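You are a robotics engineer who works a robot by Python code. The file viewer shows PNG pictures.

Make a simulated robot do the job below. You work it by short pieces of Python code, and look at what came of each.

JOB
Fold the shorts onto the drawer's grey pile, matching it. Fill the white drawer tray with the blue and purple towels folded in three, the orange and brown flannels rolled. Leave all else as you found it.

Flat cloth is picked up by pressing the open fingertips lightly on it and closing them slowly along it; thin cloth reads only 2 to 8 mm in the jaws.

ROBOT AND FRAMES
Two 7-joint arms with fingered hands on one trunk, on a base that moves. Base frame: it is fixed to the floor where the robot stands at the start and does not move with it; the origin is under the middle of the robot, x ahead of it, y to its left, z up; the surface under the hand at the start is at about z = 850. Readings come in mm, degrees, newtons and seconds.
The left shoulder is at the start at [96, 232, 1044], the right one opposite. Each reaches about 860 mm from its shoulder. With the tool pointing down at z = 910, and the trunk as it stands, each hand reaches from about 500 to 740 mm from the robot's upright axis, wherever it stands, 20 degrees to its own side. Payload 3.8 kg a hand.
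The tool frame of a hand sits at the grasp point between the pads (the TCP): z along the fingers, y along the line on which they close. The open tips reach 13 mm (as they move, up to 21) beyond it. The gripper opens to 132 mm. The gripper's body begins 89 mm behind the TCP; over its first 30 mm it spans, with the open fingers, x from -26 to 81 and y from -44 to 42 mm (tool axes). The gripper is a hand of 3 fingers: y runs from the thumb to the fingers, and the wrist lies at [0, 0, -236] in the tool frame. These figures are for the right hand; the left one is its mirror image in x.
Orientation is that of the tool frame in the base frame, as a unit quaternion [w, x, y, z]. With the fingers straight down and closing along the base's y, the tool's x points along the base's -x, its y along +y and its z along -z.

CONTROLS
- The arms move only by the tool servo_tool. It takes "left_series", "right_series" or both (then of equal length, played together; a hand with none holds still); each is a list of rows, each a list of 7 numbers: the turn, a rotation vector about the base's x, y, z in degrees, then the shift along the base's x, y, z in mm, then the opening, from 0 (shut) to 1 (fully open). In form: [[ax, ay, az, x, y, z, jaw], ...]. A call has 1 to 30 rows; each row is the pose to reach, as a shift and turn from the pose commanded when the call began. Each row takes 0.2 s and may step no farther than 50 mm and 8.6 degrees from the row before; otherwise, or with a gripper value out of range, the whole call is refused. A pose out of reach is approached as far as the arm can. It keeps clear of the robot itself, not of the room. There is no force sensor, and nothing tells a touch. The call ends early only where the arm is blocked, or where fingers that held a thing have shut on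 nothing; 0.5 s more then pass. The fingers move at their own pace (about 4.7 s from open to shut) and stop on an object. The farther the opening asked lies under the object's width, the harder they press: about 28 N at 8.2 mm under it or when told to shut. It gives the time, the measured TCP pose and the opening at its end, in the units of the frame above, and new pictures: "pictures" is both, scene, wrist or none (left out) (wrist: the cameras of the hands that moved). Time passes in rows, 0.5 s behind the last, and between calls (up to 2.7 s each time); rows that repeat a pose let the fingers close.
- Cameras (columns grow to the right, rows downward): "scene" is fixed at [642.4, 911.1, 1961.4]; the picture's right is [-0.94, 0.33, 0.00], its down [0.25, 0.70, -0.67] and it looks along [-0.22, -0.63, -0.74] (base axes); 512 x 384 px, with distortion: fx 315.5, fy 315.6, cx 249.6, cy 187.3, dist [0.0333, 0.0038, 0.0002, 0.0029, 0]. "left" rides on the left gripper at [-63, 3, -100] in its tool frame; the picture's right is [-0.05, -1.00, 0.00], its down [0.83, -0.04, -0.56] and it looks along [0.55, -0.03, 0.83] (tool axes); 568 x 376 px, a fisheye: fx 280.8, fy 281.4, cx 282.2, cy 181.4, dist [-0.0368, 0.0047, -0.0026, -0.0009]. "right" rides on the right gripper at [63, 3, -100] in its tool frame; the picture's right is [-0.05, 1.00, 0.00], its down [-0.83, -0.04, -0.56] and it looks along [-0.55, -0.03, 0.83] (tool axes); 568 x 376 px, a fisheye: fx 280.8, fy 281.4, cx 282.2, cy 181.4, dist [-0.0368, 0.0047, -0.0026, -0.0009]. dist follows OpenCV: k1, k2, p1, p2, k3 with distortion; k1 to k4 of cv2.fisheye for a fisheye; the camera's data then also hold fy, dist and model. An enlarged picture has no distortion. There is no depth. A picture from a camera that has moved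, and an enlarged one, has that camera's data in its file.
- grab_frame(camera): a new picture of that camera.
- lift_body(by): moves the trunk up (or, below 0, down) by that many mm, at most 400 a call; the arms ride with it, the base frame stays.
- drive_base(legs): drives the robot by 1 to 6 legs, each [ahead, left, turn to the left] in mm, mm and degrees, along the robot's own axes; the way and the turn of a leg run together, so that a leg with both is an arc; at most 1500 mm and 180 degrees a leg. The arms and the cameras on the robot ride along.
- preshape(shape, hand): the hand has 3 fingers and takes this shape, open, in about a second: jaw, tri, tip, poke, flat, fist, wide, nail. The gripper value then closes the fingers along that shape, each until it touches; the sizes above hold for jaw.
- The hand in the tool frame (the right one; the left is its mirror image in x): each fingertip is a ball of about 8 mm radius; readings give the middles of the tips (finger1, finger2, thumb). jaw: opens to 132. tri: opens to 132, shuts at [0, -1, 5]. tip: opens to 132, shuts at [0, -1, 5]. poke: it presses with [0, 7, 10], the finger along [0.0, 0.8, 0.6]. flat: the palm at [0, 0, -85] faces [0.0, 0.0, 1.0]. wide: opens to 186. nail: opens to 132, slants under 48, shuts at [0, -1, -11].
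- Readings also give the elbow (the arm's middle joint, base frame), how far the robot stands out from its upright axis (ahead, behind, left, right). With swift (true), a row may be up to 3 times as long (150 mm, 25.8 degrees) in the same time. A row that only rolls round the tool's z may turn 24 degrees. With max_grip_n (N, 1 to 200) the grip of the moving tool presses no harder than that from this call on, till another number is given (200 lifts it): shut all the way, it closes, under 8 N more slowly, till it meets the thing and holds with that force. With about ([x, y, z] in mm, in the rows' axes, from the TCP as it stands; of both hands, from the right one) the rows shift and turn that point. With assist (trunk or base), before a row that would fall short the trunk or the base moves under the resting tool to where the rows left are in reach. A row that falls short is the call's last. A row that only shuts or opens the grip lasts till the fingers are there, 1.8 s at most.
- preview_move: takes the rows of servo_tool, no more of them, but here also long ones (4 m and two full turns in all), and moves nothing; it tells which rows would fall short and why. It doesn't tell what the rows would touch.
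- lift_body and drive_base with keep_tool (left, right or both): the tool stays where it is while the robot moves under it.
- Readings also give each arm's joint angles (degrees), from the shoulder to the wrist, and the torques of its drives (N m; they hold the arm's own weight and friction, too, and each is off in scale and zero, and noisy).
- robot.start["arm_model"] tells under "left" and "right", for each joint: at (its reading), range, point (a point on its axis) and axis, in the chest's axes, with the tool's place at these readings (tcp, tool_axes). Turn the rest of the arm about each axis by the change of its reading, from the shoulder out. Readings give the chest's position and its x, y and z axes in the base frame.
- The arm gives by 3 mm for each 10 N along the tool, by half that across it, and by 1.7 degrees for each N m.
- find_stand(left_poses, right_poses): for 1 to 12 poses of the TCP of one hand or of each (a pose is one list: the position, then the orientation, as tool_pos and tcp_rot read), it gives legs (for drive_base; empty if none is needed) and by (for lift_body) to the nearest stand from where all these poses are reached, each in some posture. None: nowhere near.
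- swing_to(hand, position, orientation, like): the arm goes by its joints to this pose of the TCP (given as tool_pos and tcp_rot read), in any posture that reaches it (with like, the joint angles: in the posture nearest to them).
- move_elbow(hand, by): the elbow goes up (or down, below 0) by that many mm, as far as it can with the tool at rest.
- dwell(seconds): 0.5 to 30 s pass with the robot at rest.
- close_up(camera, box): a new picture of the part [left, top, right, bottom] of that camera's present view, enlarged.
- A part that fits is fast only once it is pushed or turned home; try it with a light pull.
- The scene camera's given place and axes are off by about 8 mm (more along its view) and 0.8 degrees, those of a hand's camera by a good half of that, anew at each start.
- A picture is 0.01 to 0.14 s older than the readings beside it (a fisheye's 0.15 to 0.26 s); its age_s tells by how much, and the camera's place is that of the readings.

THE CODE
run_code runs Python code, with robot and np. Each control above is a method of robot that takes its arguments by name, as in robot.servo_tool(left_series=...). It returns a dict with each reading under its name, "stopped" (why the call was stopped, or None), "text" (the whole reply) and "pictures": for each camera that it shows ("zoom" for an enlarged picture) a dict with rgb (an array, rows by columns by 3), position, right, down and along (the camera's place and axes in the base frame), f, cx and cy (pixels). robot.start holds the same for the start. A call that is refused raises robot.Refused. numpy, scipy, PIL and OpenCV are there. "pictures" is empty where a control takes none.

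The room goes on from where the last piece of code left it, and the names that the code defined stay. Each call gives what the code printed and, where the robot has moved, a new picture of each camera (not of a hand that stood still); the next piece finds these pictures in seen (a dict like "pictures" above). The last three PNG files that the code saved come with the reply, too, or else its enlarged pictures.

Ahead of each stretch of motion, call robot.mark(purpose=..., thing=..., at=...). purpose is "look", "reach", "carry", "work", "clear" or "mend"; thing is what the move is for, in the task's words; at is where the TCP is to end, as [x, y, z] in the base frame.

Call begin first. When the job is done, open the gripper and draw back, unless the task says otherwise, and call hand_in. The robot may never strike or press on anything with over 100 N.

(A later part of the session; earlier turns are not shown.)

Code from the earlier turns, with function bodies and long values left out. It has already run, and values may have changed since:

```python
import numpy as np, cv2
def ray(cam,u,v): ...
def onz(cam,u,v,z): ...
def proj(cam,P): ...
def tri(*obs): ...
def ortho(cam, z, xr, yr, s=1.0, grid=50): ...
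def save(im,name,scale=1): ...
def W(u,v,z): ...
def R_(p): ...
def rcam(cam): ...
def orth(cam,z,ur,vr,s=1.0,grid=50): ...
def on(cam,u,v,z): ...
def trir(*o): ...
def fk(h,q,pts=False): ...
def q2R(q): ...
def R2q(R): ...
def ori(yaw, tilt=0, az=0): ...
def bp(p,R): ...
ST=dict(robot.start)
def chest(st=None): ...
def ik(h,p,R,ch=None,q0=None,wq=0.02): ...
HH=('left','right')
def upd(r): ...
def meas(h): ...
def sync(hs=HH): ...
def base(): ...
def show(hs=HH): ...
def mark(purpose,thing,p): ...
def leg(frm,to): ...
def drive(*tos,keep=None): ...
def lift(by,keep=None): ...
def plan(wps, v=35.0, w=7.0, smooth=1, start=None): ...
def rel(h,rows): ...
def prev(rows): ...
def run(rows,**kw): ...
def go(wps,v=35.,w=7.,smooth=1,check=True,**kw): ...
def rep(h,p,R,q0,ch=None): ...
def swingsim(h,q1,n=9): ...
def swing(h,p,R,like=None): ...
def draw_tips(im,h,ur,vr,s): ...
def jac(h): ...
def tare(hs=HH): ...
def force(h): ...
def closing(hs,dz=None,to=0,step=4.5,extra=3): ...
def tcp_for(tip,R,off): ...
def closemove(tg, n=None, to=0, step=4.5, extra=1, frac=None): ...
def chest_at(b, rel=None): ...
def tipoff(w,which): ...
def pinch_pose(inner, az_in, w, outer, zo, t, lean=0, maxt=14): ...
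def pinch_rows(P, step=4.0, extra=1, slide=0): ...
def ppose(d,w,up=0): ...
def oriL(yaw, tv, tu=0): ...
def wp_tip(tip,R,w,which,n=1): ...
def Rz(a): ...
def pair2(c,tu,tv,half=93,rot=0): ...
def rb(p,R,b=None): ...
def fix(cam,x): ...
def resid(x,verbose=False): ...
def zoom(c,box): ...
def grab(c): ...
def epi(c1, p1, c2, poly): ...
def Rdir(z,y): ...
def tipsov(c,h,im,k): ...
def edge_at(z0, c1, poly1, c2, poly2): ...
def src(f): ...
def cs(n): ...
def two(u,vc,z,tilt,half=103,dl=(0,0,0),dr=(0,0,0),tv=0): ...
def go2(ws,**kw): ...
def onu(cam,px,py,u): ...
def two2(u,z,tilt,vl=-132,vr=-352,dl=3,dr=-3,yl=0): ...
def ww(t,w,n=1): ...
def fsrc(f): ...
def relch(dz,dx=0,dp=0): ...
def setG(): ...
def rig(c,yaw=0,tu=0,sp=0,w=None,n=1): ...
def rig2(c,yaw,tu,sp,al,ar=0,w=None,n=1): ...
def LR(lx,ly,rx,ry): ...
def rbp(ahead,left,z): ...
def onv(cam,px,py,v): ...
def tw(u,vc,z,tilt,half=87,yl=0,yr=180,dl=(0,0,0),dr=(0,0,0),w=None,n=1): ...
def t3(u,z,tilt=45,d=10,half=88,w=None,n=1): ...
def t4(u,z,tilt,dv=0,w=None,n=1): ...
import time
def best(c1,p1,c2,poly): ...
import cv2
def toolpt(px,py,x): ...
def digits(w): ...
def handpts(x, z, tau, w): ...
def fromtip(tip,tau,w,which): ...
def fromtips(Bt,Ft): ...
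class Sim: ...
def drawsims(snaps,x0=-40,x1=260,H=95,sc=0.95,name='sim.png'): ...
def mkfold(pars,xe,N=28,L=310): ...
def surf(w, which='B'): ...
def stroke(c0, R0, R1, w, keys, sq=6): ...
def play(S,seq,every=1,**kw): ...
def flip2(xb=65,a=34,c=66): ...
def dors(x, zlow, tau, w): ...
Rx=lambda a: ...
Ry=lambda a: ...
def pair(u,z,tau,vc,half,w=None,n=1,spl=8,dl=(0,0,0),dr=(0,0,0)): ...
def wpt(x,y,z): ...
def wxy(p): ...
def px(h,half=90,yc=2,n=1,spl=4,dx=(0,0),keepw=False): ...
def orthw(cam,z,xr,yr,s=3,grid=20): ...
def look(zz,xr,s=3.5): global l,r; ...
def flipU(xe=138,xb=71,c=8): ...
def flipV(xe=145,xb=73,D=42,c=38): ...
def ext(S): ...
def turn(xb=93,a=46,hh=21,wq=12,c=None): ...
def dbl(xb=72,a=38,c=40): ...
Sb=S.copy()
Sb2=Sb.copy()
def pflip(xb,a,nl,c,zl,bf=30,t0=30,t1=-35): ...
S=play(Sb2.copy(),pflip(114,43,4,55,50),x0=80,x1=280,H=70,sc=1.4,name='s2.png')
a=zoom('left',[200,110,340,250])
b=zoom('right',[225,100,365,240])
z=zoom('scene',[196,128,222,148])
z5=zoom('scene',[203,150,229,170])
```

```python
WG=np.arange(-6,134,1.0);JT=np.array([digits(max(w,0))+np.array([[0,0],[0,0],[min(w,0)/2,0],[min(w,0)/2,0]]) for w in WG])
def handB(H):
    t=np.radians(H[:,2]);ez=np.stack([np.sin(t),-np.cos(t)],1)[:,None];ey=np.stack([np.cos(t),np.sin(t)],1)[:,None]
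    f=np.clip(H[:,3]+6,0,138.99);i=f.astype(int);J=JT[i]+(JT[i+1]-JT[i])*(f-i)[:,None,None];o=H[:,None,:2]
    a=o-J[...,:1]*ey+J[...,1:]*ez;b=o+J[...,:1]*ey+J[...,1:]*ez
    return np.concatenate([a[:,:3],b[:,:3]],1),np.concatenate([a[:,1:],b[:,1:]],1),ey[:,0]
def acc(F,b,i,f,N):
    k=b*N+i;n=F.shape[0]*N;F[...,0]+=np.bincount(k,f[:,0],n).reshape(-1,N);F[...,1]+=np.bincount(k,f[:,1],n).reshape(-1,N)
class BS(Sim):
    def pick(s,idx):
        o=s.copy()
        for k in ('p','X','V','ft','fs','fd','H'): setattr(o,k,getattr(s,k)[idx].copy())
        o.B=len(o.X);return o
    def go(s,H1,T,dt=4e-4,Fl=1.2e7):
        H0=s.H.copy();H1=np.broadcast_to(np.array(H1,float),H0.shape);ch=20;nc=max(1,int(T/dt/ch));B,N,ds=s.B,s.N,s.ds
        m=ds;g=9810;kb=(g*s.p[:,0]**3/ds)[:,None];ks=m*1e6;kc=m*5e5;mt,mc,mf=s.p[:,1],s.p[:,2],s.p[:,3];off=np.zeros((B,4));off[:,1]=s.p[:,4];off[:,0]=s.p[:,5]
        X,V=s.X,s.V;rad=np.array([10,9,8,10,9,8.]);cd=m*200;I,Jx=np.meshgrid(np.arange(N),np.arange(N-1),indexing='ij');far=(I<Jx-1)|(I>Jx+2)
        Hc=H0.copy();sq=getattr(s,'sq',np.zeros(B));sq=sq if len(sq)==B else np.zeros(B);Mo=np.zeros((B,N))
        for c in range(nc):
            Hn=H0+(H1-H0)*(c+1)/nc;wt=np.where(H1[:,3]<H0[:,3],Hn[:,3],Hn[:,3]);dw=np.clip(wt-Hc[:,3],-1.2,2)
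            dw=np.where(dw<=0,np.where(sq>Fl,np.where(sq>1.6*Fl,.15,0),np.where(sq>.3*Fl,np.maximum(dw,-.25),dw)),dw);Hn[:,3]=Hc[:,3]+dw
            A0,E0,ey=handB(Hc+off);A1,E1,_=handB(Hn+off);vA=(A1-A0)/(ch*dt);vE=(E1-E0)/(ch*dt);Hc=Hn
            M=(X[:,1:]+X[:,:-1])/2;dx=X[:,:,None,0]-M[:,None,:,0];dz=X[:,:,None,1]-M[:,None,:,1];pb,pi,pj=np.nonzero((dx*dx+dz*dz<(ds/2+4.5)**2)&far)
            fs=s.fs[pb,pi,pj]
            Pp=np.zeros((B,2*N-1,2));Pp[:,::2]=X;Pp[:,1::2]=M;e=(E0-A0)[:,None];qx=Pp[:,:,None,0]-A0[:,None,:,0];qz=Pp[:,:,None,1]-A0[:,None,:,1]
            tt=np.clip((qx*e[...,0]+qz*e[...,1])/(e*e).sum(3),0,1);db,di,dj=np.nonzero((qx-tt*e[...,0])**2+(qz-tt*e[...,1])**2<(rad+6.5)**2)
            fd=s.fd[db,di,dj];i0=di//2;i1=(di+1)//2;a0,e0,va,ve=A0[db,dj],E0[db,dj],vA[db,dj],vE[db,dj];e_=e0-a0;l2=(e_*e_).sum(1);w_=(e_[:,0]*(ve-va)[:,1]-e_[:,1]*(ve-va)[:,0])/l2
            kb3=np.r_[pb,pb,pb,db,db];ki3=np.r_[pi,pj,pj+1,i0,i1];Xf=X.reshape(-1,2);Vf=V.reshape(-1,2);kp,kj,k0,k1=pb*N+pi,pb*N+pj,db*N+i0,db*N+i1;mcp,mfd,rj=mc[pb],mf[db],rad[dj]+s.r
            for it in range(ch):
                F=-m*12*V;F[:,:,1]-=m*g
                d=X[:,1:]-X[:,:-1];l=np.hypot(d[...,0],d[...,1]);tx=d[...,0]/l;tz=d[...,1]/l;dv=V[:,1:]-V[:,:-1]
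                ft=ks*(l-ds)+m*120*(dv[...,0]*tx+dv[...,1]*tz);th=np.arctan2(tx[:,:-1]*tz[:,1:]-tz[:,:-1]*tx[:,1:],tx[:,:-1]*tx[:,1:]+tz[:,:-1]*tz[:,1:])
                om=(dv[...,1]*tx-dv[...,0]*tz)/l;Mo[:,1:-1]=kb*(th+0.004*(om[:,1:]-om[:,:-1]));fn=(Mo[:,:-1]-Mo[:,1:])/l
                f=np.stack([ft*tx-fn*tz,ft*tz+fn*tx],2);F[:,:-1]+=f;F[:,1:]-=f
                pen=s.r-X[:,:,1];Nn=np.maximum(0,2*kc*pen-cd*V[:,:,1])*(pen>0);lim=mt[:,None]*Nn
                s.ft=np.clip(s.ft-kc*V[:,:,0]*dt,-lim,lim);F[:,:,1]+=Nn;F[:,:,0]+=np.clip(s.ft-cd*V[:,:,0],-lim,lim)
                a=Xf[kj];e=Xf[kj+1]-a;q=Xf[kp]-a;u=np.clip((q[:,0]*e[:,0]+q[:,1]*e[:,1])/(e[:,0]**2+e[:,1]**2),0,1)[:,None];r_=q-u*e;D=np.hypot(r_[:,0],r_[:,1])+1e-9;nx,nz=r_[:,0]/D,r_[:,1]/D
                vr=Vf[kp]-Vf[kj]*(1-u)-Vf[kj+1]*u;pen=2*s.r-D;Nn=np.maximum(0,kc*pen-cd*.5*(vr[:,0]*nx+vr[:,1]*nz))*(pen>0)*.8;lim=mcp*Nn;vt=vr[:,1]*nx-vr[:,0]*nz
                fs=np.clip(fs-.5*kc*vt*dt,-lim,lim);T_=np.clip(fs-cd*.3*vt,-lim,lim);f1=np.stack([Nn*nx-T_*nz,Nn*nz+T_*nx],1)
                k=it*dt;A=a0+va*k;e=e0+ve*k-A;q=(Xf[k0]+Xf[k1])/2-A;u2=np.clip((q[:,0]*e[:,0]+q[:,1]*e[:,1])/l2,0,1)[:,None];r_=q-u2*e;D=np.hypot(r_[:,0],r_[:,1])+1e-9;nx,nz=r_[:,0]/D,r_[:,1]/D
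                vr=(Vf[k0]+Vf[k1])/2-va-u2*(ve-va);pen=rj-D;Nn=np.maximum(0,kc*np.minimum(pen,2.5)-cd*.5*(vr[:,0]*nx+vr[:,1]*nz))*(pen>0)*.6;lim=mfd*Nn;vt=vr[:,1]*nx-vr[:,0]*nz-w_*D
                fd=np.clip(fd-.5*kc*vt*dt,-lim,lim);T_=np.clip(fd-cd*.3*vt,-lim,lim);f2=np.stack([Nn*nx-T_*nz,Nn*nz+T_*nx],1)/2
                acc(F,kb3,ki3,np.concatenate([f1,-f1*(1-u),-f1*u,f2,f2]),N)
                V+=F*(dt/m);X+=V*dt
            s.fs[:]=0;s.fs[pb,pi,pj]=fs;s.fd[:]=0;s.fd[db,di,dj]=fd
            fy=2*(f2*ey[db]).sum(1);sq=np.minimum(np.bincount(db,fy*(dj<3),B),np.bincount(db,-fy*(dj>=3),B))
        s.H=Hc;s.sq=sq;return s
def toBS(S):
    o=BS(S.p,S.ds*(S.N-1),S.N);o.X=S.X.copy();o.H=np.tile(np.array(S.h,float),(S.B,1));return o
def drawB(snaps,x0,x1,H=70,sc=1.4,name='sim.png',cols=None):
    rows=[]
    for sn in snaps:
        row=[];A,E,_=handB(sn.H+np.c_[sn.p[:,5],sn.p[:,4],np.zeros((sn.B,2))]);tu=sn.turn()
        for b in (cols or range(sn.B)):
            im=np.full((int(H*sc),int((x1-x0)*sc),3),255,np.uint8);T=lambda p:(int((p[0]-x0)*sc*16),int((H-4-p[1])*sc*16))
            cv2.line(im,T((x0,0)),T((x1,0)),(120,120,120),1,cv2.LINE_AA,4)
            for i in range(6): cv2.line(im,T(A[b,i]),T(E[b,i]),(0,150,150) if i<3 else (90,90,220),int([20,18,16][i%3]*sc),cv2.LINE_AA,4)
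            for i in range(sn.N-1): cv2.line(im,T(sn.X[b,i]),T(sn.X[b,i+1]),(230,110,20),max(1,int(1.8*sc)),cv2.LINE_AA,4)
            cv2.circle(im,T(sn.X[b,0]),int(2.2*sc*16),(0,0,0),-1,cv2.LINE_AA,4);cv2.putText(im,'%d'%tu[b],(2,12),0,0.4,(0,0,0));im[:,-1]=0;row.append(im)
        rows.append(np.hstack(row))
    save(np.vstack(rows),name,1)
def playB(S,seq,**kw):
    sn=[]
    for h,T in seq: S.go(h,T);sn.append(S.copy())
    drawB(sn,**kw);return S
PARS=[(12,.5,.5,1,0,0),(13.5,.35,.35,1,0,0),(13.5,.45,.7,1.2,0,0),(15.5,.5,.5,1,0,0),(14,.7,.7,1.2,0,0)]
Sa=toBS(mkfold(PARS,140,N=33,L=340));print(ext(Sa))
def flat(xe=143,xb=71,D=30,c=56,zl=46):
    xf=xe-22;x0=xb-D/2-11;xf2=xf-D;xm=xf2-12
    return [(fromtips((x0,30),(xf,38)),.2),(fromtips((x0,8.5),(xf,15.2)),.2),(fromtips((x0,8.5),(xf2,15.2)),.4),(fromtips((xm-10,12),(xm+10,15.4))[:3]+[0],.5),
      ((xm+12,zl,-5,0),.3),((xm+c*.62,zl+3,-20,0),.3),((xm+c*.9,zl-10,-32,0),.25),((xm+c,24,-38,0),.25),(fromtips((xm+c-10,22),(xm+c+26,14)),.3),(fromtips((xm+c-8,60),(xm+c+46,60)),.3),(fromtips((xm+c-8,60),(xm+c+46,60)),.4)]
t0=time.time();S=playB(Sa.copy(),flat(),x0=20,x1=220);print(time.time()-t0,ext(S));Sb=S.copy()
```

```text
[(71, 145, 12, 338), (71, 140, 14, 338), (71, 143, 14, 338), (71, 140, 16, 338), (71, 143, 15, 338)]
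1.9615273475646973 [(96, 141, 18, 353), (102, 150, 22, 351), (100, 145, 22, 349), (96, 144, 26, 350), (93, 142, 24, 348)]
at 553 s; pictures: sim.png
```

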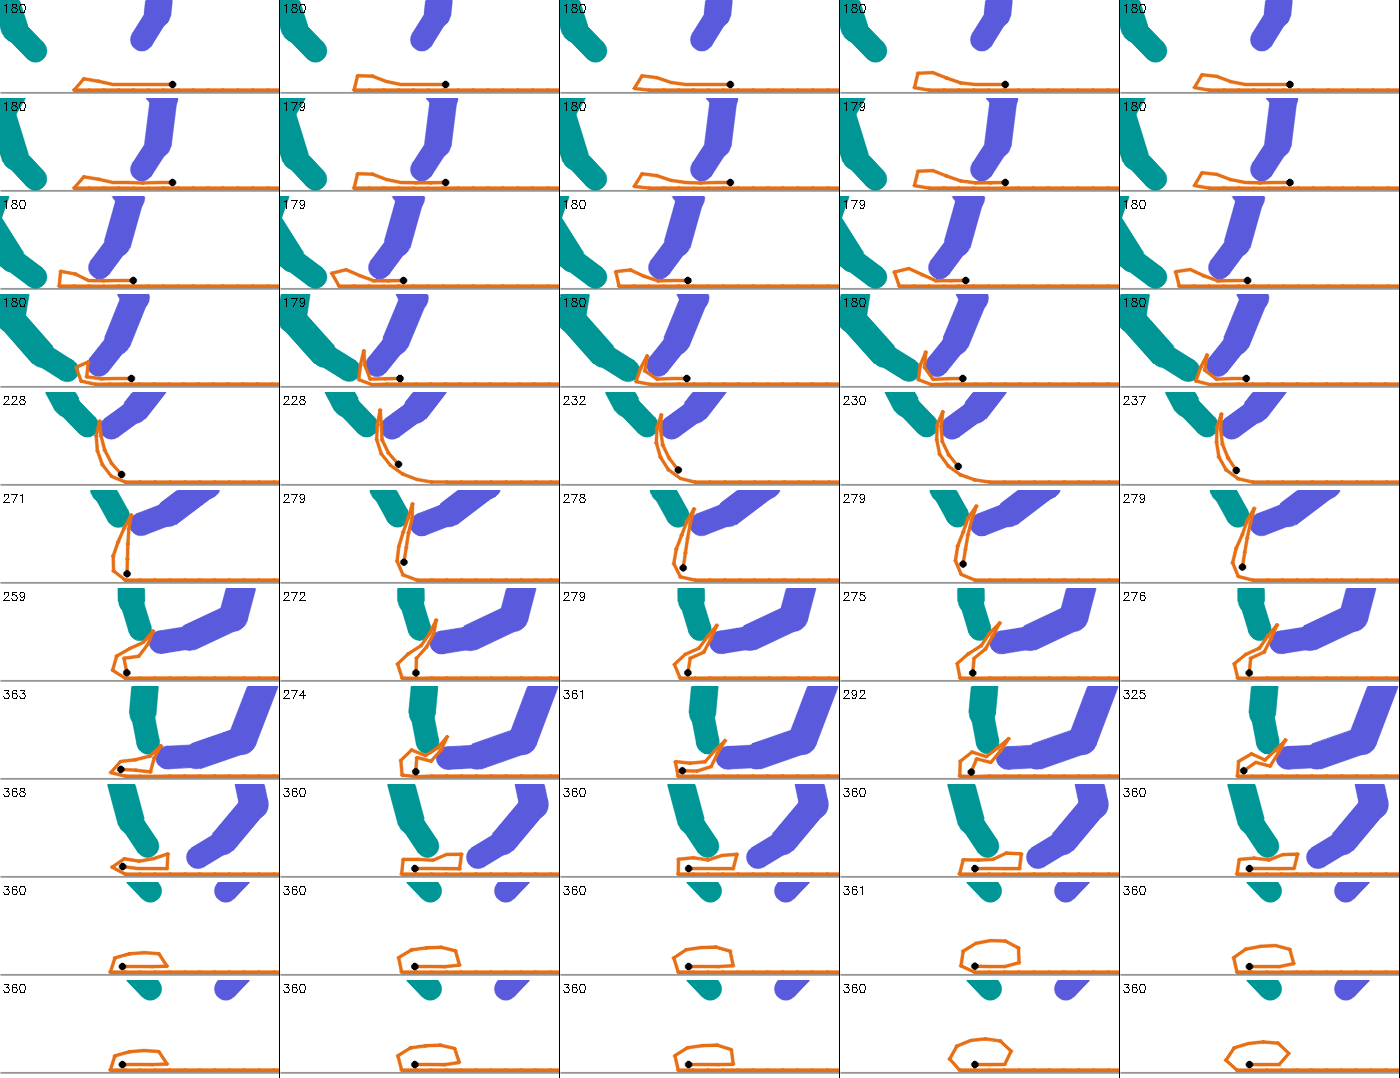

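```python
def extB(S):
    X=S.X;m=X[:,:,1]>5.5;xb=X[:,:,0].min(1)-2;xf=np.where(m,X[:,:,0],-1e3).max(1)+2;return xb,xf,X[:,:,1].max(1)+2
NM='bf zF tc sh we d1 z1 t1 d2 z2 t2 d3 z3 t3 d4 z4 t4 dB zB zFr'.split()
def flipseq(q,xb):
    bf,zF,tc,sh,we,d1,z1,t1,d2,z2,t2,d3,z3,t3,d4,z4,t4,dB,zB,zFr=q
    F0=(xb+bf,zF);F1=(xb+bf-sh,zF);d=17+we;B1=(F1[0]-d*np.cos(np.radians(tc)),max(8.5,zF-d*np.sin(np.radians(tc))));h=fromtips(B1,F1);x0=h[0]
    cl=lambda t:float(np.clip(t,-46,40));lo=lambda z,t:max(z,12.5+4.5*np.cos(np.radians(t))+(8.5+we/2)*abs(np.sin(np.radians(t))))
    return [(fromtips((xb-15,26),(F0[0],max(zF+16,42))),.1),(fromtips((xb-15,8.5),F0),.25),(h[:3]+[we],.4),(h[:3]+[0],.15),
      ((x0+d1,lo(z1,t1),cl(t1),0),.25),((x0+d2,lo(z2,t2),cl(t2),0),.25),((x0+d3,lo(z3,t3),cl(t3),0),.2),((x0+d4,lo(z4,cl(t4)),cl(t4),0),.2),
      (fromtips((x0+d4+dB,zB),(x0+d4+dB+46,max(13,zFr))),.3),(fromtips((x0+d4+dB,62),(x0+d4+dB+56,62)),.2),(fromtips((x0+d4+dB,62),(x0+d4+dB+56,62)),.45)]
def runQ(S,Q,gen=flipseq,snaps=None):
    xb,_,_=extB(S);seqs=[gen(q,x) for q,x in zip(Q,xb)];S.H=np.array([s_[0][0] for s_ in seqs],float)
    for k in range(1,len(seqs[0])):
        S.go([s_[k][0] for s_ in seqs],seqs[0][k][1])
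        if snaps is not None: snaps.append(S.copy())
    return S
rng=np.random.default_rng(0)
def cem(S,mu,sd,gens,nc=20,ne=6,cost=None,gen=flipseq,tmax=100):
    t0=time.time();mu=np.array(mu,float);sd=np.array(sd,float)
    for g in range(gens):
        Q=mu+sd*rng.standard_normal((nc,len(mu)));Q[0]=mu;idx=rng.permutation(np.tile(np.arange(S.B),3))[:ne] if S.B!=ne else np.arange(ne)
        T=S.pick(np.tile(idx,nc));T.p[:,4]=np.tile(rng.uniform(-1.2,1.2,ne),nc);T.p[:,5]=np.tile(rng.uniform(-2.5,2.5,ne),nc);tu0=T.turn()
        runQ(T,np.repeat(Q,ne,0),gen);c=np.nan_to_num(cost(T,tu0),nan=300).reshape(nc,ne).mean(1);o=np.argsort(c)[:max(3,nc//4)]
        mu=.3*mu+.7*Q[o].mean(0);sd=.75*sd+.25*(Q[o].std(0)+.15*sd)
        print(g,'mean-cand %.0f best %.0f med %.0f'%(c[0],c.min(),np.median(c)),round(time.time()-t0))
        if time.time()-t0>tmax: break
    return mu,sd
def cost1(T,tu0):
    xb,xf,H=extB(T);gain=T.turn()-tu0;return np.maximum(0,175-gain)*.4+(xf-xb)-.5*H
mu3=[36,19,22,2,12, 10,44,5, 30,48,-20, 46,40,-35, 54,30,-42, -12,25,15]
sd3=[4,1.5,8,4,2, 5,5,8, 6,5,8, 6,5,6, 6,4,5, 5,2.5,3]
sn=[];S=runQ(Sb.copy(),[mu3]*5,snaps=sn);drawB(sn,60,260);print(ext(S))
mu3,sd3=cem(Sb,mu3,sd3,2,nc=20,ne=5,cost=cost1)
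```

```text
[(131, 182, 17, 367), (119, 172, 22, 361), (116, 167, 23, 359), (118, 171, 24, 357), (113, 166, 22, 357)]
0 mean-cand 98 best 96 med 108 5
1 mean-cand 114 best 98 med 114 10
at 553 s; pictures: sim.png
```

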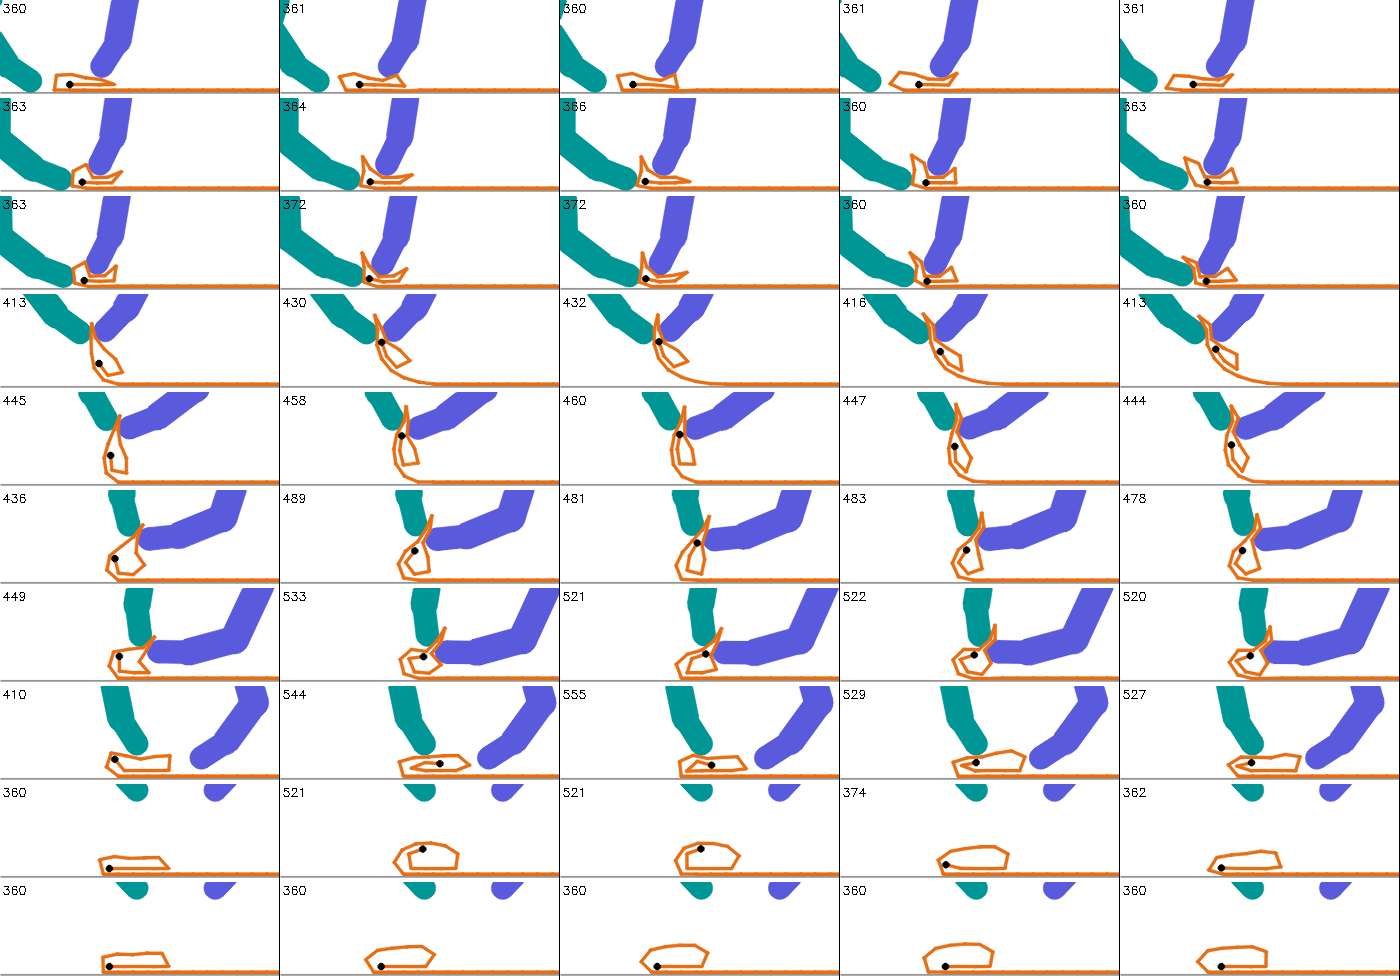

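```python
Sh=Sa.copy()
for h,T in flat()[:9]: Sh.go(h,T)
def tipsB(S):
    A,E,_=handB(S.H);return E[:,2],E[:,5]
def cyc(q,xb,Bt):
    bf,zF,tc,sh,we,d1,z1,t1,d2,z2,t2,d3,z3,t3,d4,z4,t4,dB,zB,zFr=q
    bf=max(bf,Bt[0]-xb+12);F0=(xb+bf,zF);F1=(xb+bf-sh,zF);d=17+we;B1=(F1[0]-d*np.cos(np.radians(tc)),max(8.5,zF-d*np.sin(np.radians(tc))));h=fromtips(B1,F1);x0=h[0]
    cl=lambda t:float(np.clip(t,-44,40));lo=lambda z,t:max(z,12.5+4.5*np.cos(np.radians(t))+(8.5+we/2)*abs(np.sin(np.radians(t))))
    return [(fromtips(Bt,(Bt[0]+38,zF+15)),.15),(fromtips(Bt,(F0[0]+2,zF+11)),.15),(fromtips(Bt,F0),.15),(fromtips((Bt[0]-6,Bt[1]+9),F0),.1),(fromtips((xb-14,Bt[1]+5),F0),.15),(fromtips((xb-15,8.5),F0),.15),(h[:3]+[we],.4),(h[:3]+[0],.15),
      ((x0+d1,lo(z1,t1),cl(t1),0),.25),((x0+d2,lo(z2,t2),cl(t2),0),.25),((x0+d3,lo(z3,t3),cl(t3),0),.2),((x0+d4,lo(z4,cl(t4)),cl(t4),0),.2),
      (fromtips((x0+d4+dB,zB),(x0+d4+dB+42,max(13,zFr))),.3),(fromtips((x0+d4+dB,zB),(x0+d4+dB+42,max(13,zFr))),.1)]
def runQ(S,Q,gen=cyc,snaps=None):
    xb,_,_=extB(S);Bt,_=tipsB(S);seqs=[gen(q,x,b_) for q,x,b_ in zip(Q,xb,Bt)]
    for k in range(len(seqs[0])):
        S.go([s_[k][0] for s_ in seqs],seqs[0][k][1])
        if snaps is not None: snaps.append(S.copy())
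    return S
def cost2(T,tu0):
    xb,xf,H=extB(T);gain=T.turn()-tu0;Bt,_=tipsB(T);return np.maximum(0,180-gain)*.3+(xf-xb)+.5*np.abs(Bt[:,0]-xb-.45*(xf-xb))
mu3=[42,19,22,6,12, 10,44,5, 30,48,-20, 48,40,-35, 58,30,-42, -14,24,15]
sd3=[3,1.2,8,4,2, 5,5,8, 6,5,8, 6,5,6, 6,4,5, 4,2,3]
mu3,sd3=cem(Sh,mu3,sd3,14,nc=24,ne=5,cost=cost2,gen=cyc,tmax=90)
print(dict(zip(NM,mu3.round())))
sn=[];S=runQ(Sh.copy(),[mu3]*5,snaps=sn);drawB([sn[i] for i in (0,2,5,6,7,8,9,10,11,13)],60,260);print(ext(S));Sh3=S.copy()
```

```text
0 mean-cand 59 best 49 med 65 6
1 mean-cand 60 best 48 med 64 13
2 mean-cand 52 best 51 med 64 20
3 mean-cand 55 best 51 med 58 26
4 mean-cand 49 best 46 med 59 32
5 mean-cand 53 best 48 med 55 38
6 mean-cand 46 best 46 med 54 45
7 mean-cand 50 best 46 med 53 51
8 mean-cand 46 best 43 med 53 57
9 mean-cand 45 best 44 med 51 63
10 mean-cand 51 best 48 med 54 69
11 mean-cand 44 best 44 med 52 75
12 mean-cand 45 best 40 med 49 81
13 mean-cand 65 best 43 med 54 87
{'bf': np.float64(37.0), 'zF': np.float64(19.0), 'tc': np.float64(22.0), 'sh': np.float64(13.0), 'we': np.float64(11.0), 'd1': np.float64(8.0), 'z1': np.float64(33.0), 't1': np.float64(-2.0), 'd2': np.float64(29.0), 'z2': np.float64(47.0), 't2': np.float64(-32.0), 'd3': np.float64(42.0), 'z3': np.float64(36.0), 't3': np.float64(-42.0), 'd4': np.float64(58.0), 'z4': np.float64(23.0), 't4': np.float64(-39.0), 'dB': np.float64(-15.0), 'zB': np.float64(20.0), 'zFr': np.float64(14.0)}
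[(131, 177, 18, 362), (137, 174, 22, 359), (132, 172, 19, 356), (135, 171, 22, 357), (132, 176, 19, 351)]
at 553 s; pictures: sim.png
```

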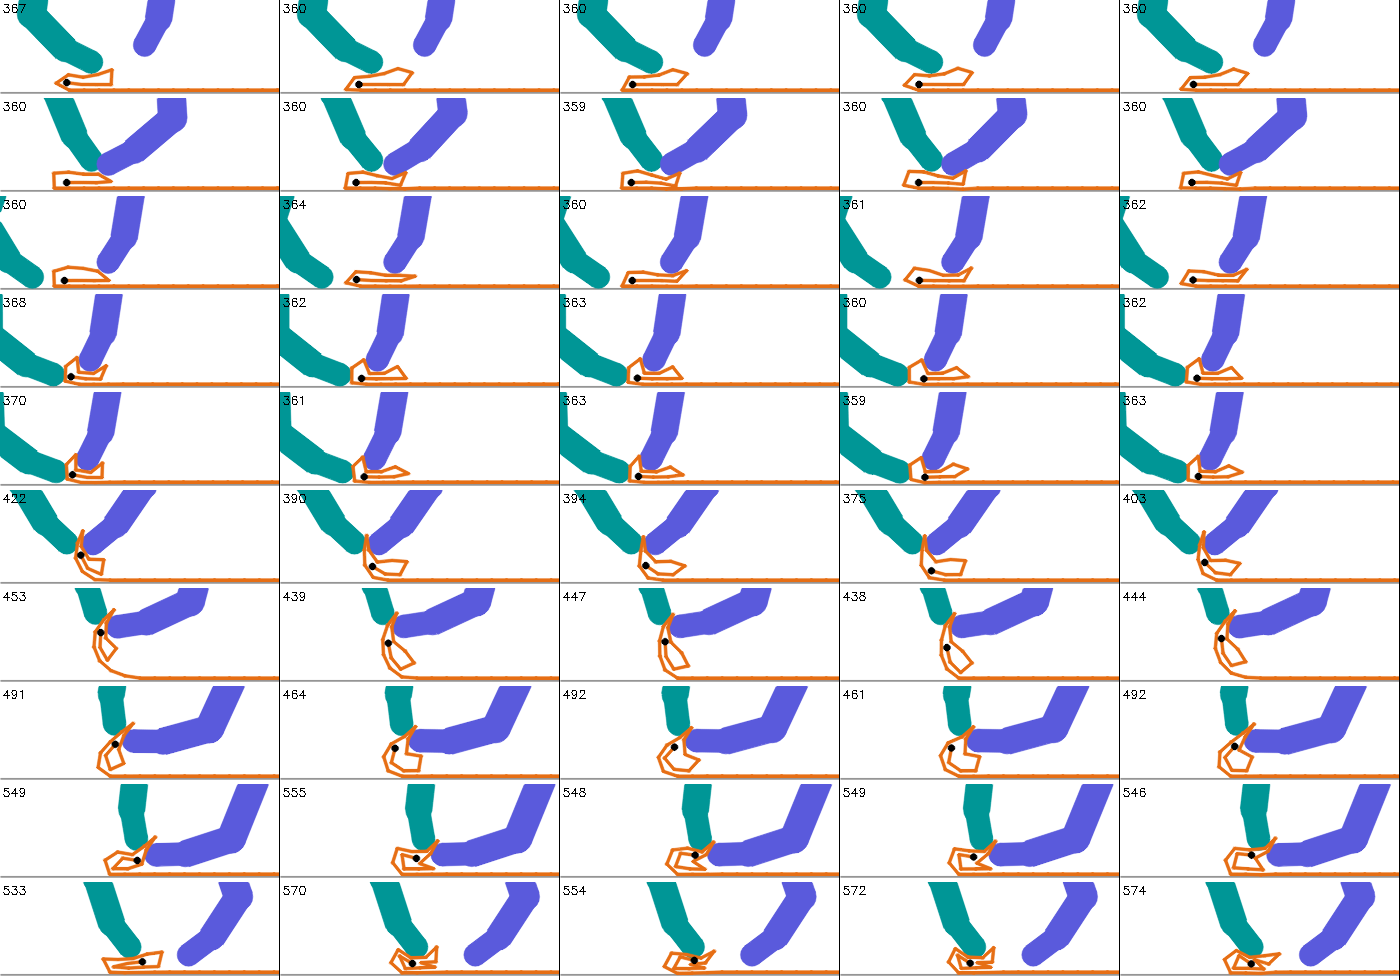

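```python
JT0=JT.copy()
JT[-6:]=np.array([[38,-140],[38,-70],[38,-30],[38,14.]])   # w>=128 stands for the flat shape
def plate(x,zlow,tau=88):
    H=np.array([[x,0,tau,131.]]);A,E,_=handB(H);z=E[0,2,1]-8;return [x,zlow-z,tau,131]
res=[]
for Lg in (13,15):
  S=Sb.pick([2]*5);S.p[:,0]=Lg;S.p[:,1]=.4;S.p[:,2]=[.4,.5,.65,.8,1.0];S.p[:,3]=1.1
  S.H=np.tile(plate(125,45,90),(5,1)).astype(float);S.go(plate(125,45,90),.5);H0=extB(S)[2].mean();print(ext(S))
  sq=[(plate(125,H0-4,90),.3)]+[(plate(125+45*k,H0-4+1.1*k,90),.4) for k in range(1,8)]
  playB(S,sq,x0=80,x1=330,H=45,sc=1.15,name='s%d.png'%Lg)
```

```text
[(99, 145, 21, 349), (99, 145, 21, 349), (99, 145, 21, 349), (99, 145, 21, 349), (99, 145, 21, 349)]
[(93, 139, 26, 349), (93, 139, 26, 349), (93, 139, 26, 349), (93, 139, 26, 349), (93, 139, 26, 349)]
at 553 s; pictures: s13.png, s15.png
```

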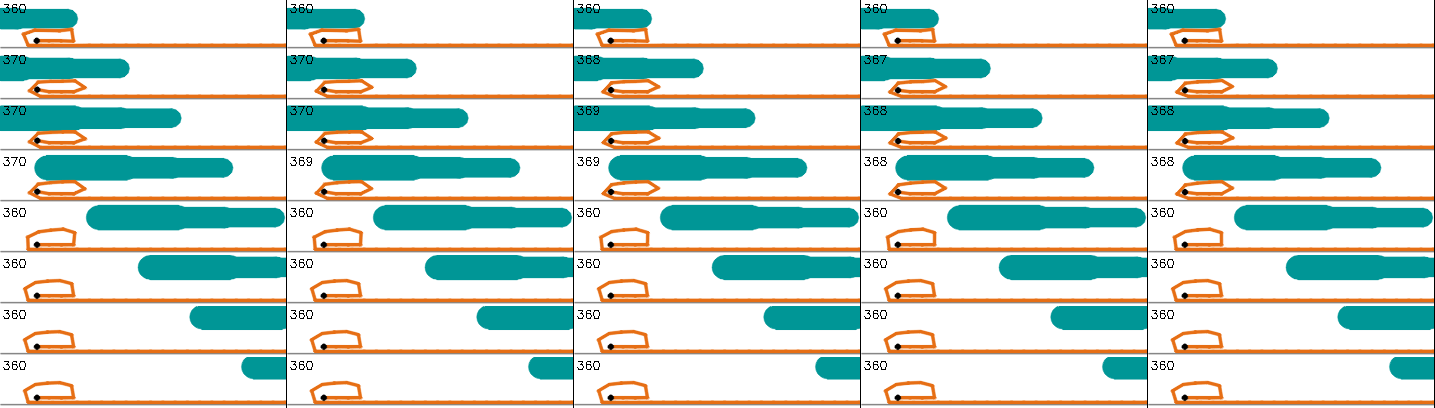

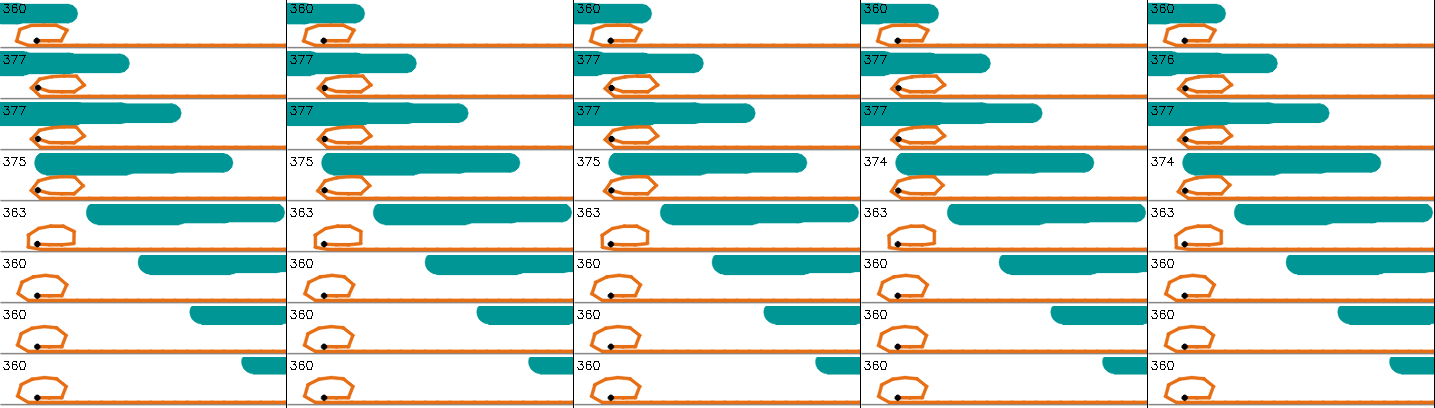

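```python
JT=JT0.copy()
def spiral(P0,turn,N=33,L=340):
    # round spiral with inner perimeter P0, wound by 'turn' degrees (or the whole length), tail along +x
    R0=P0/2/np.pi;ph=np.linspace(0,np.radians(turn),2000);R=R0+4.3*ph/2/np.pi;a=ph-ph[-1]
    x=R*np.sin(a);z=R[-1]+2-R*np.cos(a);pts=np.c_[x,z];pts=np.r_[pts,[[400,2]]]
    s=np.r_[0,np.cumsum(np.linalg.norm(np.diff(pts,axis=0),axis=1))];q=np.arange(N)*L/(N-1)
    return np.c_[np.interp(q,s,pts[:,0]),np.interp(q,s,pts[:,1])]+[100,0]
sn=[]
for P0,tn in [(70,720),(90,720),(110,720),(70,900),(90,900),(110,900),(70,1080),(60,1330),(80,1130),(100,990)]:
    S=BS(PARS,340,33);S.X[:]=spiral(P0,tn);S.H=np.tile([100,200,0,20.],(5,1));S.go([100,200,0,20],1.8);sn.append(S);print(P0,tn,S.turn(),[(b_-a_,h_) for a_,b_,h_,_ in ext(S)])
drawB(sn,-30,170,H=50)
```

```text
70 720 [720. 720. 720. 718. 720.] [(52, 23), (49, 28), (48, 30), (45, 32), (46, 31)]
90 720 [721. 721. 721. 720. 721.] [(60, 23), (60, 26), (59, 26), (56, 31), (59, 27)]
110 720 [720. 720. 720. 720. 720.] [(72, 22), (71, 24), (71, 24), (69, 28), (71, 25)]
70 900 [902. 895. 889. 721. 889.] [(56, 29), (56, 30), (53, 33), (55, 31), (53, 34)]
90 900 [922. 915. 893. 726. 892.] [(65, 30), (67, 29), (66, 30), (65, 30), (65, 31)]
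110 900 [900. 905. 907. 779. 891.] [(79, 24), (79, 24), (78, 24), (90, 25), (78, 26)]
70 1080 [1085. 1083. 1082. 1080. 1081.] [(62, 31), (61, 31), (60, 33), (58, 36), (60, 34)]
60 1330 [930. 928. 932. 924. 930.] [(51, 30), (51, 30), (50, 31), (50, 33), (50, 31)]
80 1130 [939. 933. 927. 932. 933.] [(69, 29), (65, 30), (64, 33), (63, 34), (62, 32)]
100 990 [784. 778. 774. 767. 773.] [(76, 26), (78, 26), (78, 26), (79, 28), (78, 26)]
at 553 s; pictures: sim.png
```

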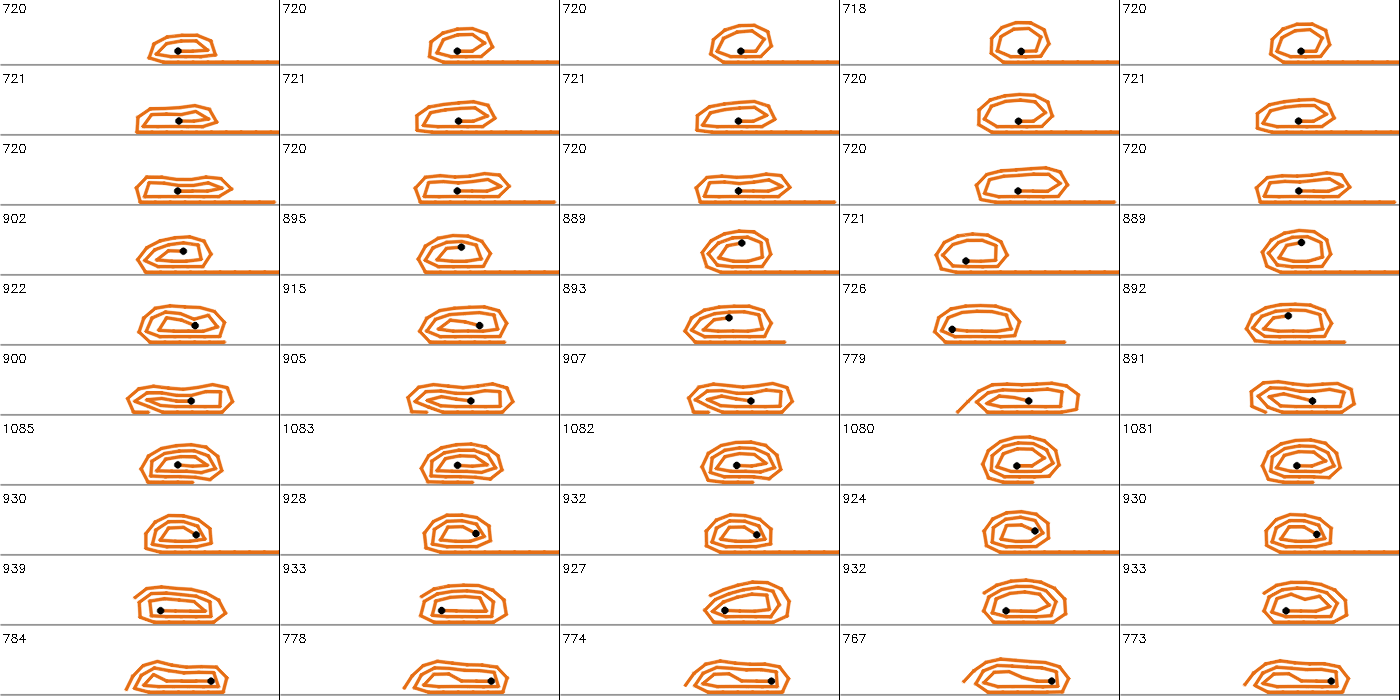

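```python
def revbend(T):
    d=T.X[:,1:]-T.X[:,:-1];a=np.unwrap(np.arctan2(d[...,1],d[...,0]),axis=1);th=np.degrees(np.diff(a,axis=1));return np.maximum(0,-th-12).sum(1)
def cyc2(q,xb,Bt,nl=4):
    q=np.array(q,float);q[18]=max(q[18],4*nl+8.5);q[1]=max(q[1],4*(nl-1)+7.3);q[15]=max(q[15],4*nl+9);return cyc(q,xb,Bt)
def cost2(T,tu0):
    xb,xf,H=extB(T);gain=T.turn()-tu0;Bt,_=tipsB(T);return np.maximum(0,178-gain)*.3+(xf-xb)*.7+.3*np.abs(Bt[:,0]-xb-.5*(xf-xb))+.15*revbend(T)+.25*np.maximum(0,Bt[:,0]+3-T.X[:,0,0])
mu3=[40,19.3,22,9,11, 9,42,0, 30,49,-25, 48,40,-38, 62,27,-40, -14,24.5,15]
sd3=[3,1,8,4,2, 5,5,8, 6,5,8, 6,5,6, 6,3,5, 4,1.5,3]
mu3,sd3=cem(Sh,mu3,sd3,14,nc=24,ne=5,cost=cost2,gen=cyc2,tmax=90)
print(dict(zip(NM,[float(x) for x in mu3.round()])))
sn=[];S=runQ(Sh.copy(),[mu3]*5,gen=cyc2,snaps=sn);drawB([sn[i] for i in (0,2,5,6,7,8,9,10,11,13)],60,260);print(ext(S));Sh3=S.copy()
```

```text
0 mean-cand 39 best 39 med 59 6
1 mean-cand 38 best 38 med 52 11
2 mean-cand 45 best 40 med 53 17
3 mean-cand 41 best 37 med 44 23
4 mean-cand 40 best 39 med 50 29
5 mean-cand 37 best 37 med 43 35
6 mean-cand 41 best 36 med 45 41
7 mean-cand 40 best 38 med 49 47
8 mean-cand 38 best 37 med 39 53
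9 mean-cand 44 best 37 med 43 59
10 mean-cand 38 best 36 med 39 65
11 mean-cand 39 best 38 med 40 71
12 mean-cand 53 best 37 med 52 77
13 mean-cand 37 best 37 med 52 83
{'bf': 39.0, 'zF': 20.0, 'tc': 34.0, 'sh': 12.0, 'we': 11.0, 'd1': 12.0, 'z1': 38.0, 't1': -0.0, 'd2': 34.0, 'z2': 44.0, 't2': -20.0, 'd3': 49.0, 'z3': 40.0, 't3': -35.0, 'd4': 68.0, 'z4': 28.0, 't4': -38.0, 'dB': -13.0, 'zB': 28.0, 'zFr': 18.0}
[(141, 192, 21, 366), (148, 202, 21, 361), (145, 197, 21, 357), (148, 202, 22, 356), (145, 186, 22, 354)]
at 553 s; pictures: sim.png
```

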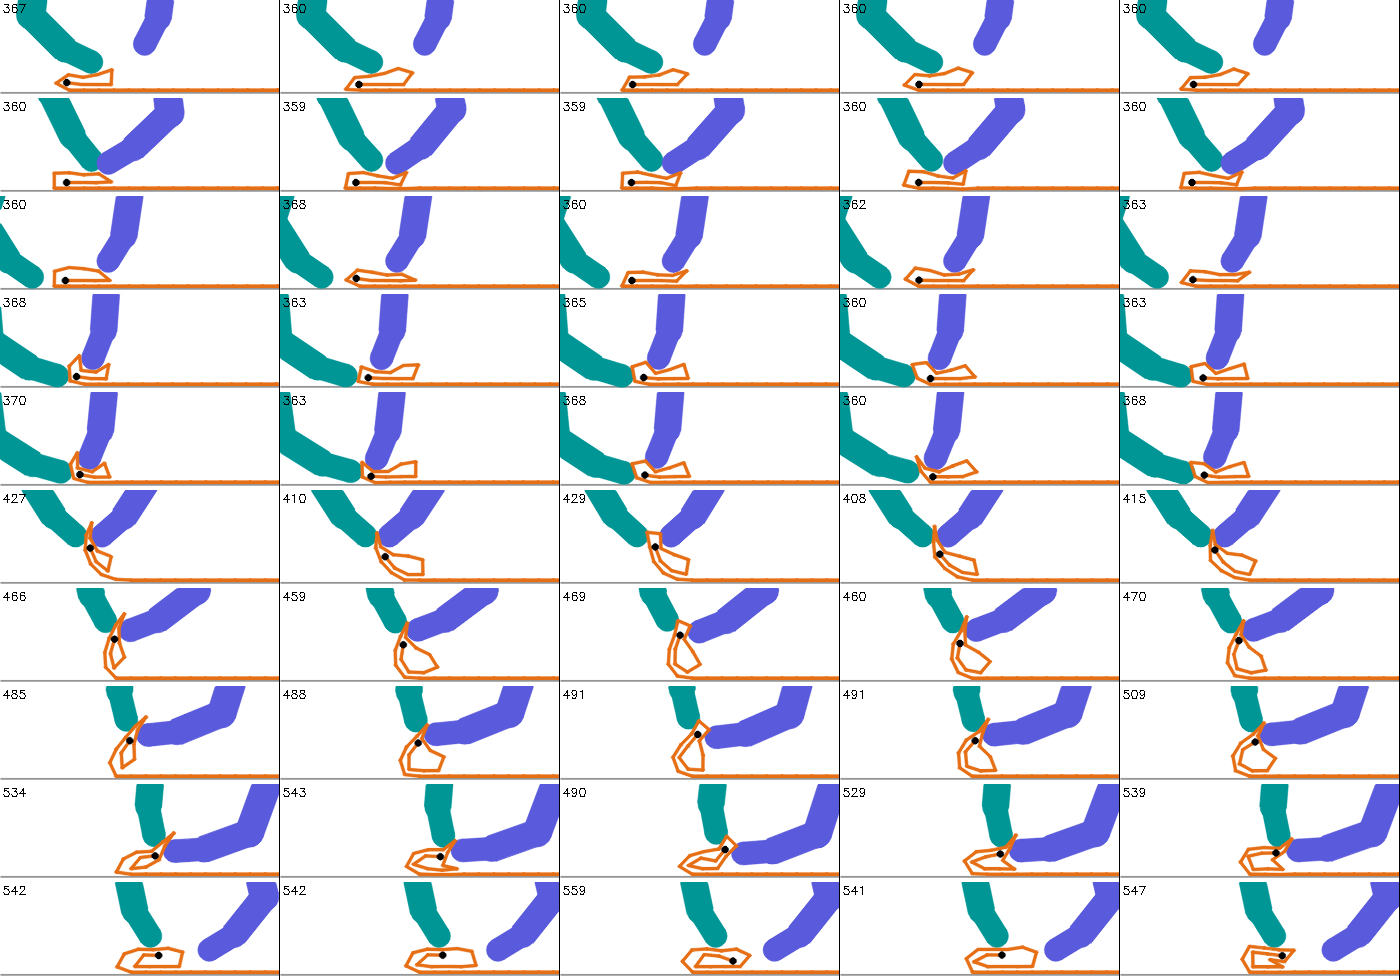

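```python
T=Sh3.copy();Bt,_=tipsB(T);T.go([fromtips((b_[0],62),(b_[0]+50,62)) for b_ in Bt],.2);T.go(T.H,1.0);print('release after 3',T.turn(),ext(T))
def cyc4(q,xb,Bt,nl=5):
    s=cyc2(q,xb,Bt,nl);x=handpts(*s[-1][0])[0][3,0]
    return s[:-1]+[(fromtips((x,66),(x+52,66)),.2),(fromtips((x,66),(x+52,66)),.6)]
def cost4(T,tu0):
    xb,xf,H=extB(T);gain=T.turn()-tu0;return np.maximum(0,172-gain)*.3+(xf-xb)*.7-.5*H+.15*revbend(T)
mu4=[42,23.5,30,10,14, 12,42,0, 34,50,-20, 54,44,-35, 72,32,-38, -13,30,18]
sd4=[3,1,8,4,2, 5,5,8, 6,5,8, 6,5,6, 6,3,5, 4,1.5,3]
mu4,sd4=cem(Sh3,mu4,sd4,13,nc=24,ne=5,cost=cost4,gen=cyc4,tmax=90)
print(dict(zip(NM,[float(x) for x in mu4.round()])))
sn=[];S=runQ(Sh3.copy(),[mu4]*5,gen=cyc4,snaps=sn);drawB([sn[i] for i in (2,5,6,7,8,9,10,11,12,14)],110,310);print(ext(S));Sh4=S.copy()
```

```text
release after 3 [536. 360. 559. 360. 360.] [(141, 190, 23, 366), (115, 170, 20, 361), (143, 190, 24, 357), (111, 165, 26, 356), (110, 162, 22, 354)]
0 mean-cand 82 best 49 med 79 8
1 mean-cand 63 best 46 med 73 17
2 mean-cand 58 best 55 med 67 25
3 mean-cand 58 best 54 med 68 34
4 mean-cand 56 best 50 med 62 43
5 mean-cand 57 best 50 med 60 52
6 mean-cand 45 best 45 med 60 62
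7 mean-cand 58 best 48 med 58 72
8 mean-cand 61 best 47 med 57 81
9 mean-cand 45 best 42 med 56 90
10 mean-cand 35 best 35 med 58 99
{'bf': 37.0, 'zF': 25.0, 'tc': 36.0, 'sh': 8.0, 'we': 15.0, 'd1': 11.0, 'z1': 41.0, 't1': 5.0, 'd2': 31.0, 'z2': 53.0, 't2': -21.0, 'd3': 47.0, 'z3': 38.0, 't3': -15.0, 'd4': 59.0, 'z4': 27.0, 't4': -39.0, 'dB': -6.0, 'zB': 29.0, 'zFr': 20.0}
[(174, 230, 20, 378), (179, 242, 21, 358), (187, 236, 29, 359), (188, 239, 31, 358), (182, 233, 29, 354)]
at 553 s; pictures: sim.png
```

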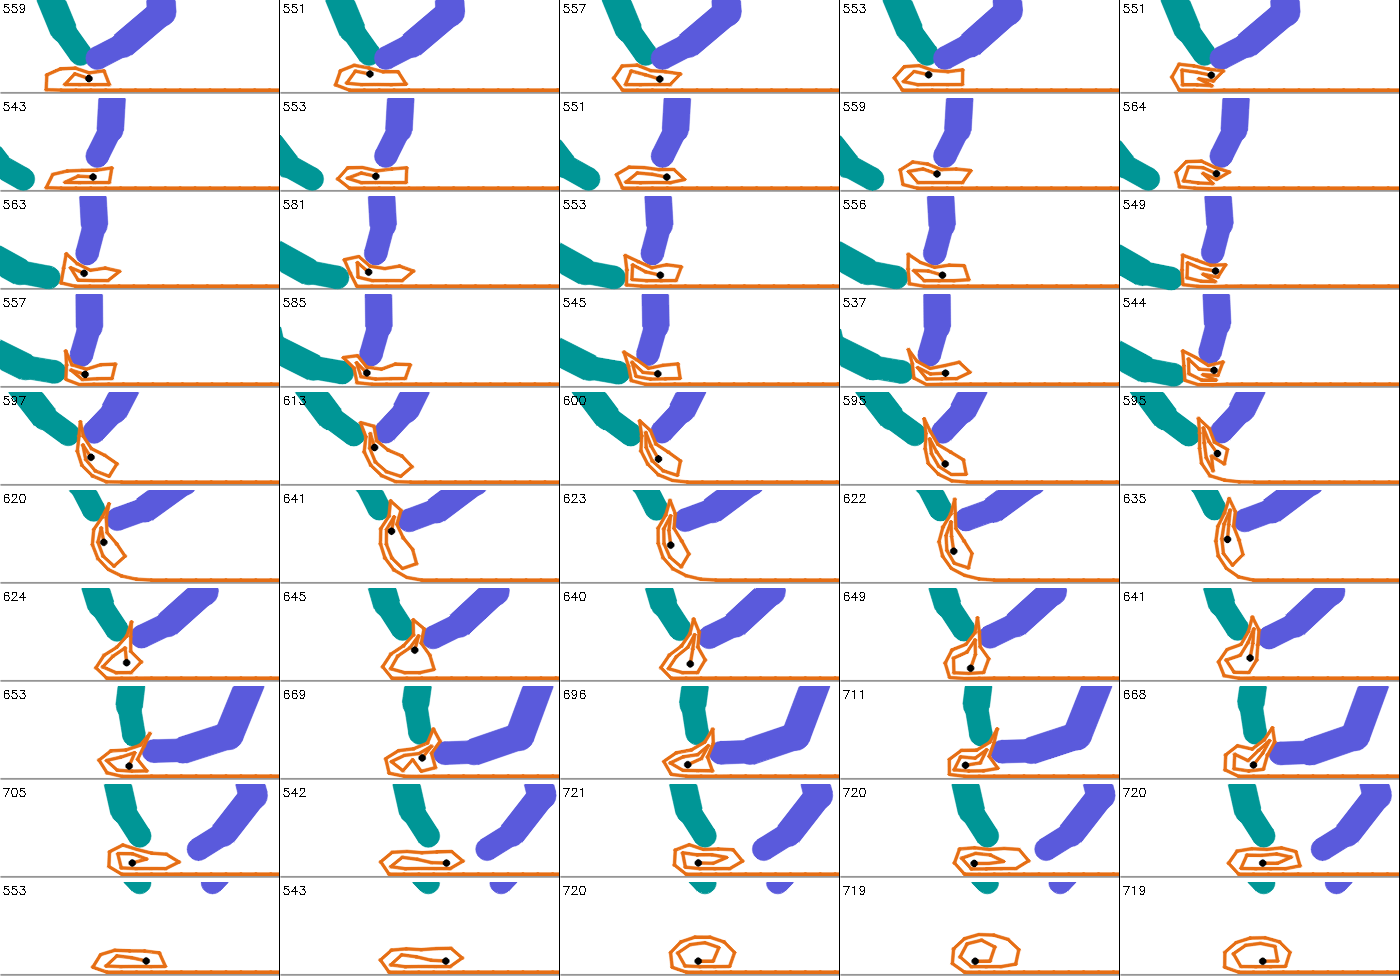

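```python
def hrows(keys,half=88,yc=1,spl=4,v=12.,wv=5.2,tv=7.5,cur=None):
    # keys: list of (pose[x,z,tau,w], min rows[, command w]); straight interpolation with the opening in step
    global HP_
    rows={'left':[],'right':[]};h0=np.array(cur if cur is not None else HP_,float)
    for k in keys:
        h1=np.array(k[0],float);n=int(max(k[1] if len(k)>1 else 1,np.ceil(np.hypot(*(h1-h0)[:2])/v),np.ceil(abs(h1[2]-h0[2])/tv),np.ceil(abs(h1[3]-h0[3])/wv)))
        for i in range(1,n+1):
            h=h0+(h1-h0)*i/n;wc=h[3] if len(k)<3 else k[2]
            if len(k)>=3 and k[2]=='close': wc=h[3] if h[3]>12.5 and i<n else 0
            a,b=px(h,half,yc,spl=spl);rows['left'].append([a[0],a[1],wc]);rows['right'].append([b[0],b[1],wc])
        h0=h1
    return rows,h0
def hgo(keys,grip=None,**kw):
    global HP_
    rows,h=hrows(keys,**kw)
    if not prev(rows): print('NOT RUN');return
    r_=run(rows,**({'max_grip_n':grip} if grip else {}));HP_=h;return r_
def tips():
    for h in HH:
        p,R=meas(h);print(h,'w',ST[h+'_grip_width'],'tcp',wxy(p).round(1),[wxy(p+R@np.array(t)).round(1).tolist() for t in ST[h+'_fingertips']],'F',force(h))
print(fsrc(run))
HP_=np.array(fromtips((124,42),(184,48)))
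mark('work','orange flannel',tuple(wpt(148,-87,18)))
tare()
hgo([(fromtips((117,24),(186,30)),2),(fromtips((117,9),(186,14.8)),3),(fromtips((117,9),(160,14.8)),5)])
tips();look(10,(90,250))
```

```text
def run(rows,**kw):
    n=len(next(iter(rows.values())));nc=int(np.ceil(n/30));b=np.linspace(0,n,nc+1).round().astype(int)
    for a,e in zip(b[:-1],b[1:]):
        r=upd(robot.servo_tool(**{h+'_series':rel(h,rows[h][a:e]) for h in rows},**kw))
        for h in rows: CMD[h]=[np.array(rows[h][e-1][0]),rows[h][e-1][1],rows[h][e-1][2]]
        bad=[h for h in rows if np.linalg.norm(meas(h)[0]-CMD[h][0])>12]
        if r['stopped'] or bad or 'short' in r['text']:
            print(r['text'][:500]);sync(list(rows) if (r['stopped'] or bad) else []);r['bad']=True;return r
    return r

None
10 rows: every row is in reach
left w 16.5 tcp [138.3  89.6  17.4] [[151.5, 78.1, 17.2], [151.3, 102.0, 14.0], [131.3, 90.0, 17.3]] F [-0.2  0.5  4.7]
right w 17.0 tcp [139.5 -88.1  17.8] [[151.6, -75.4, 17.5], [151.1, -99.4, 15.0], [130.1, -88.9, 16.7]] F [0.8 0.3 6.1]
at 556 s; pictures: scene, right, left, o.png
```

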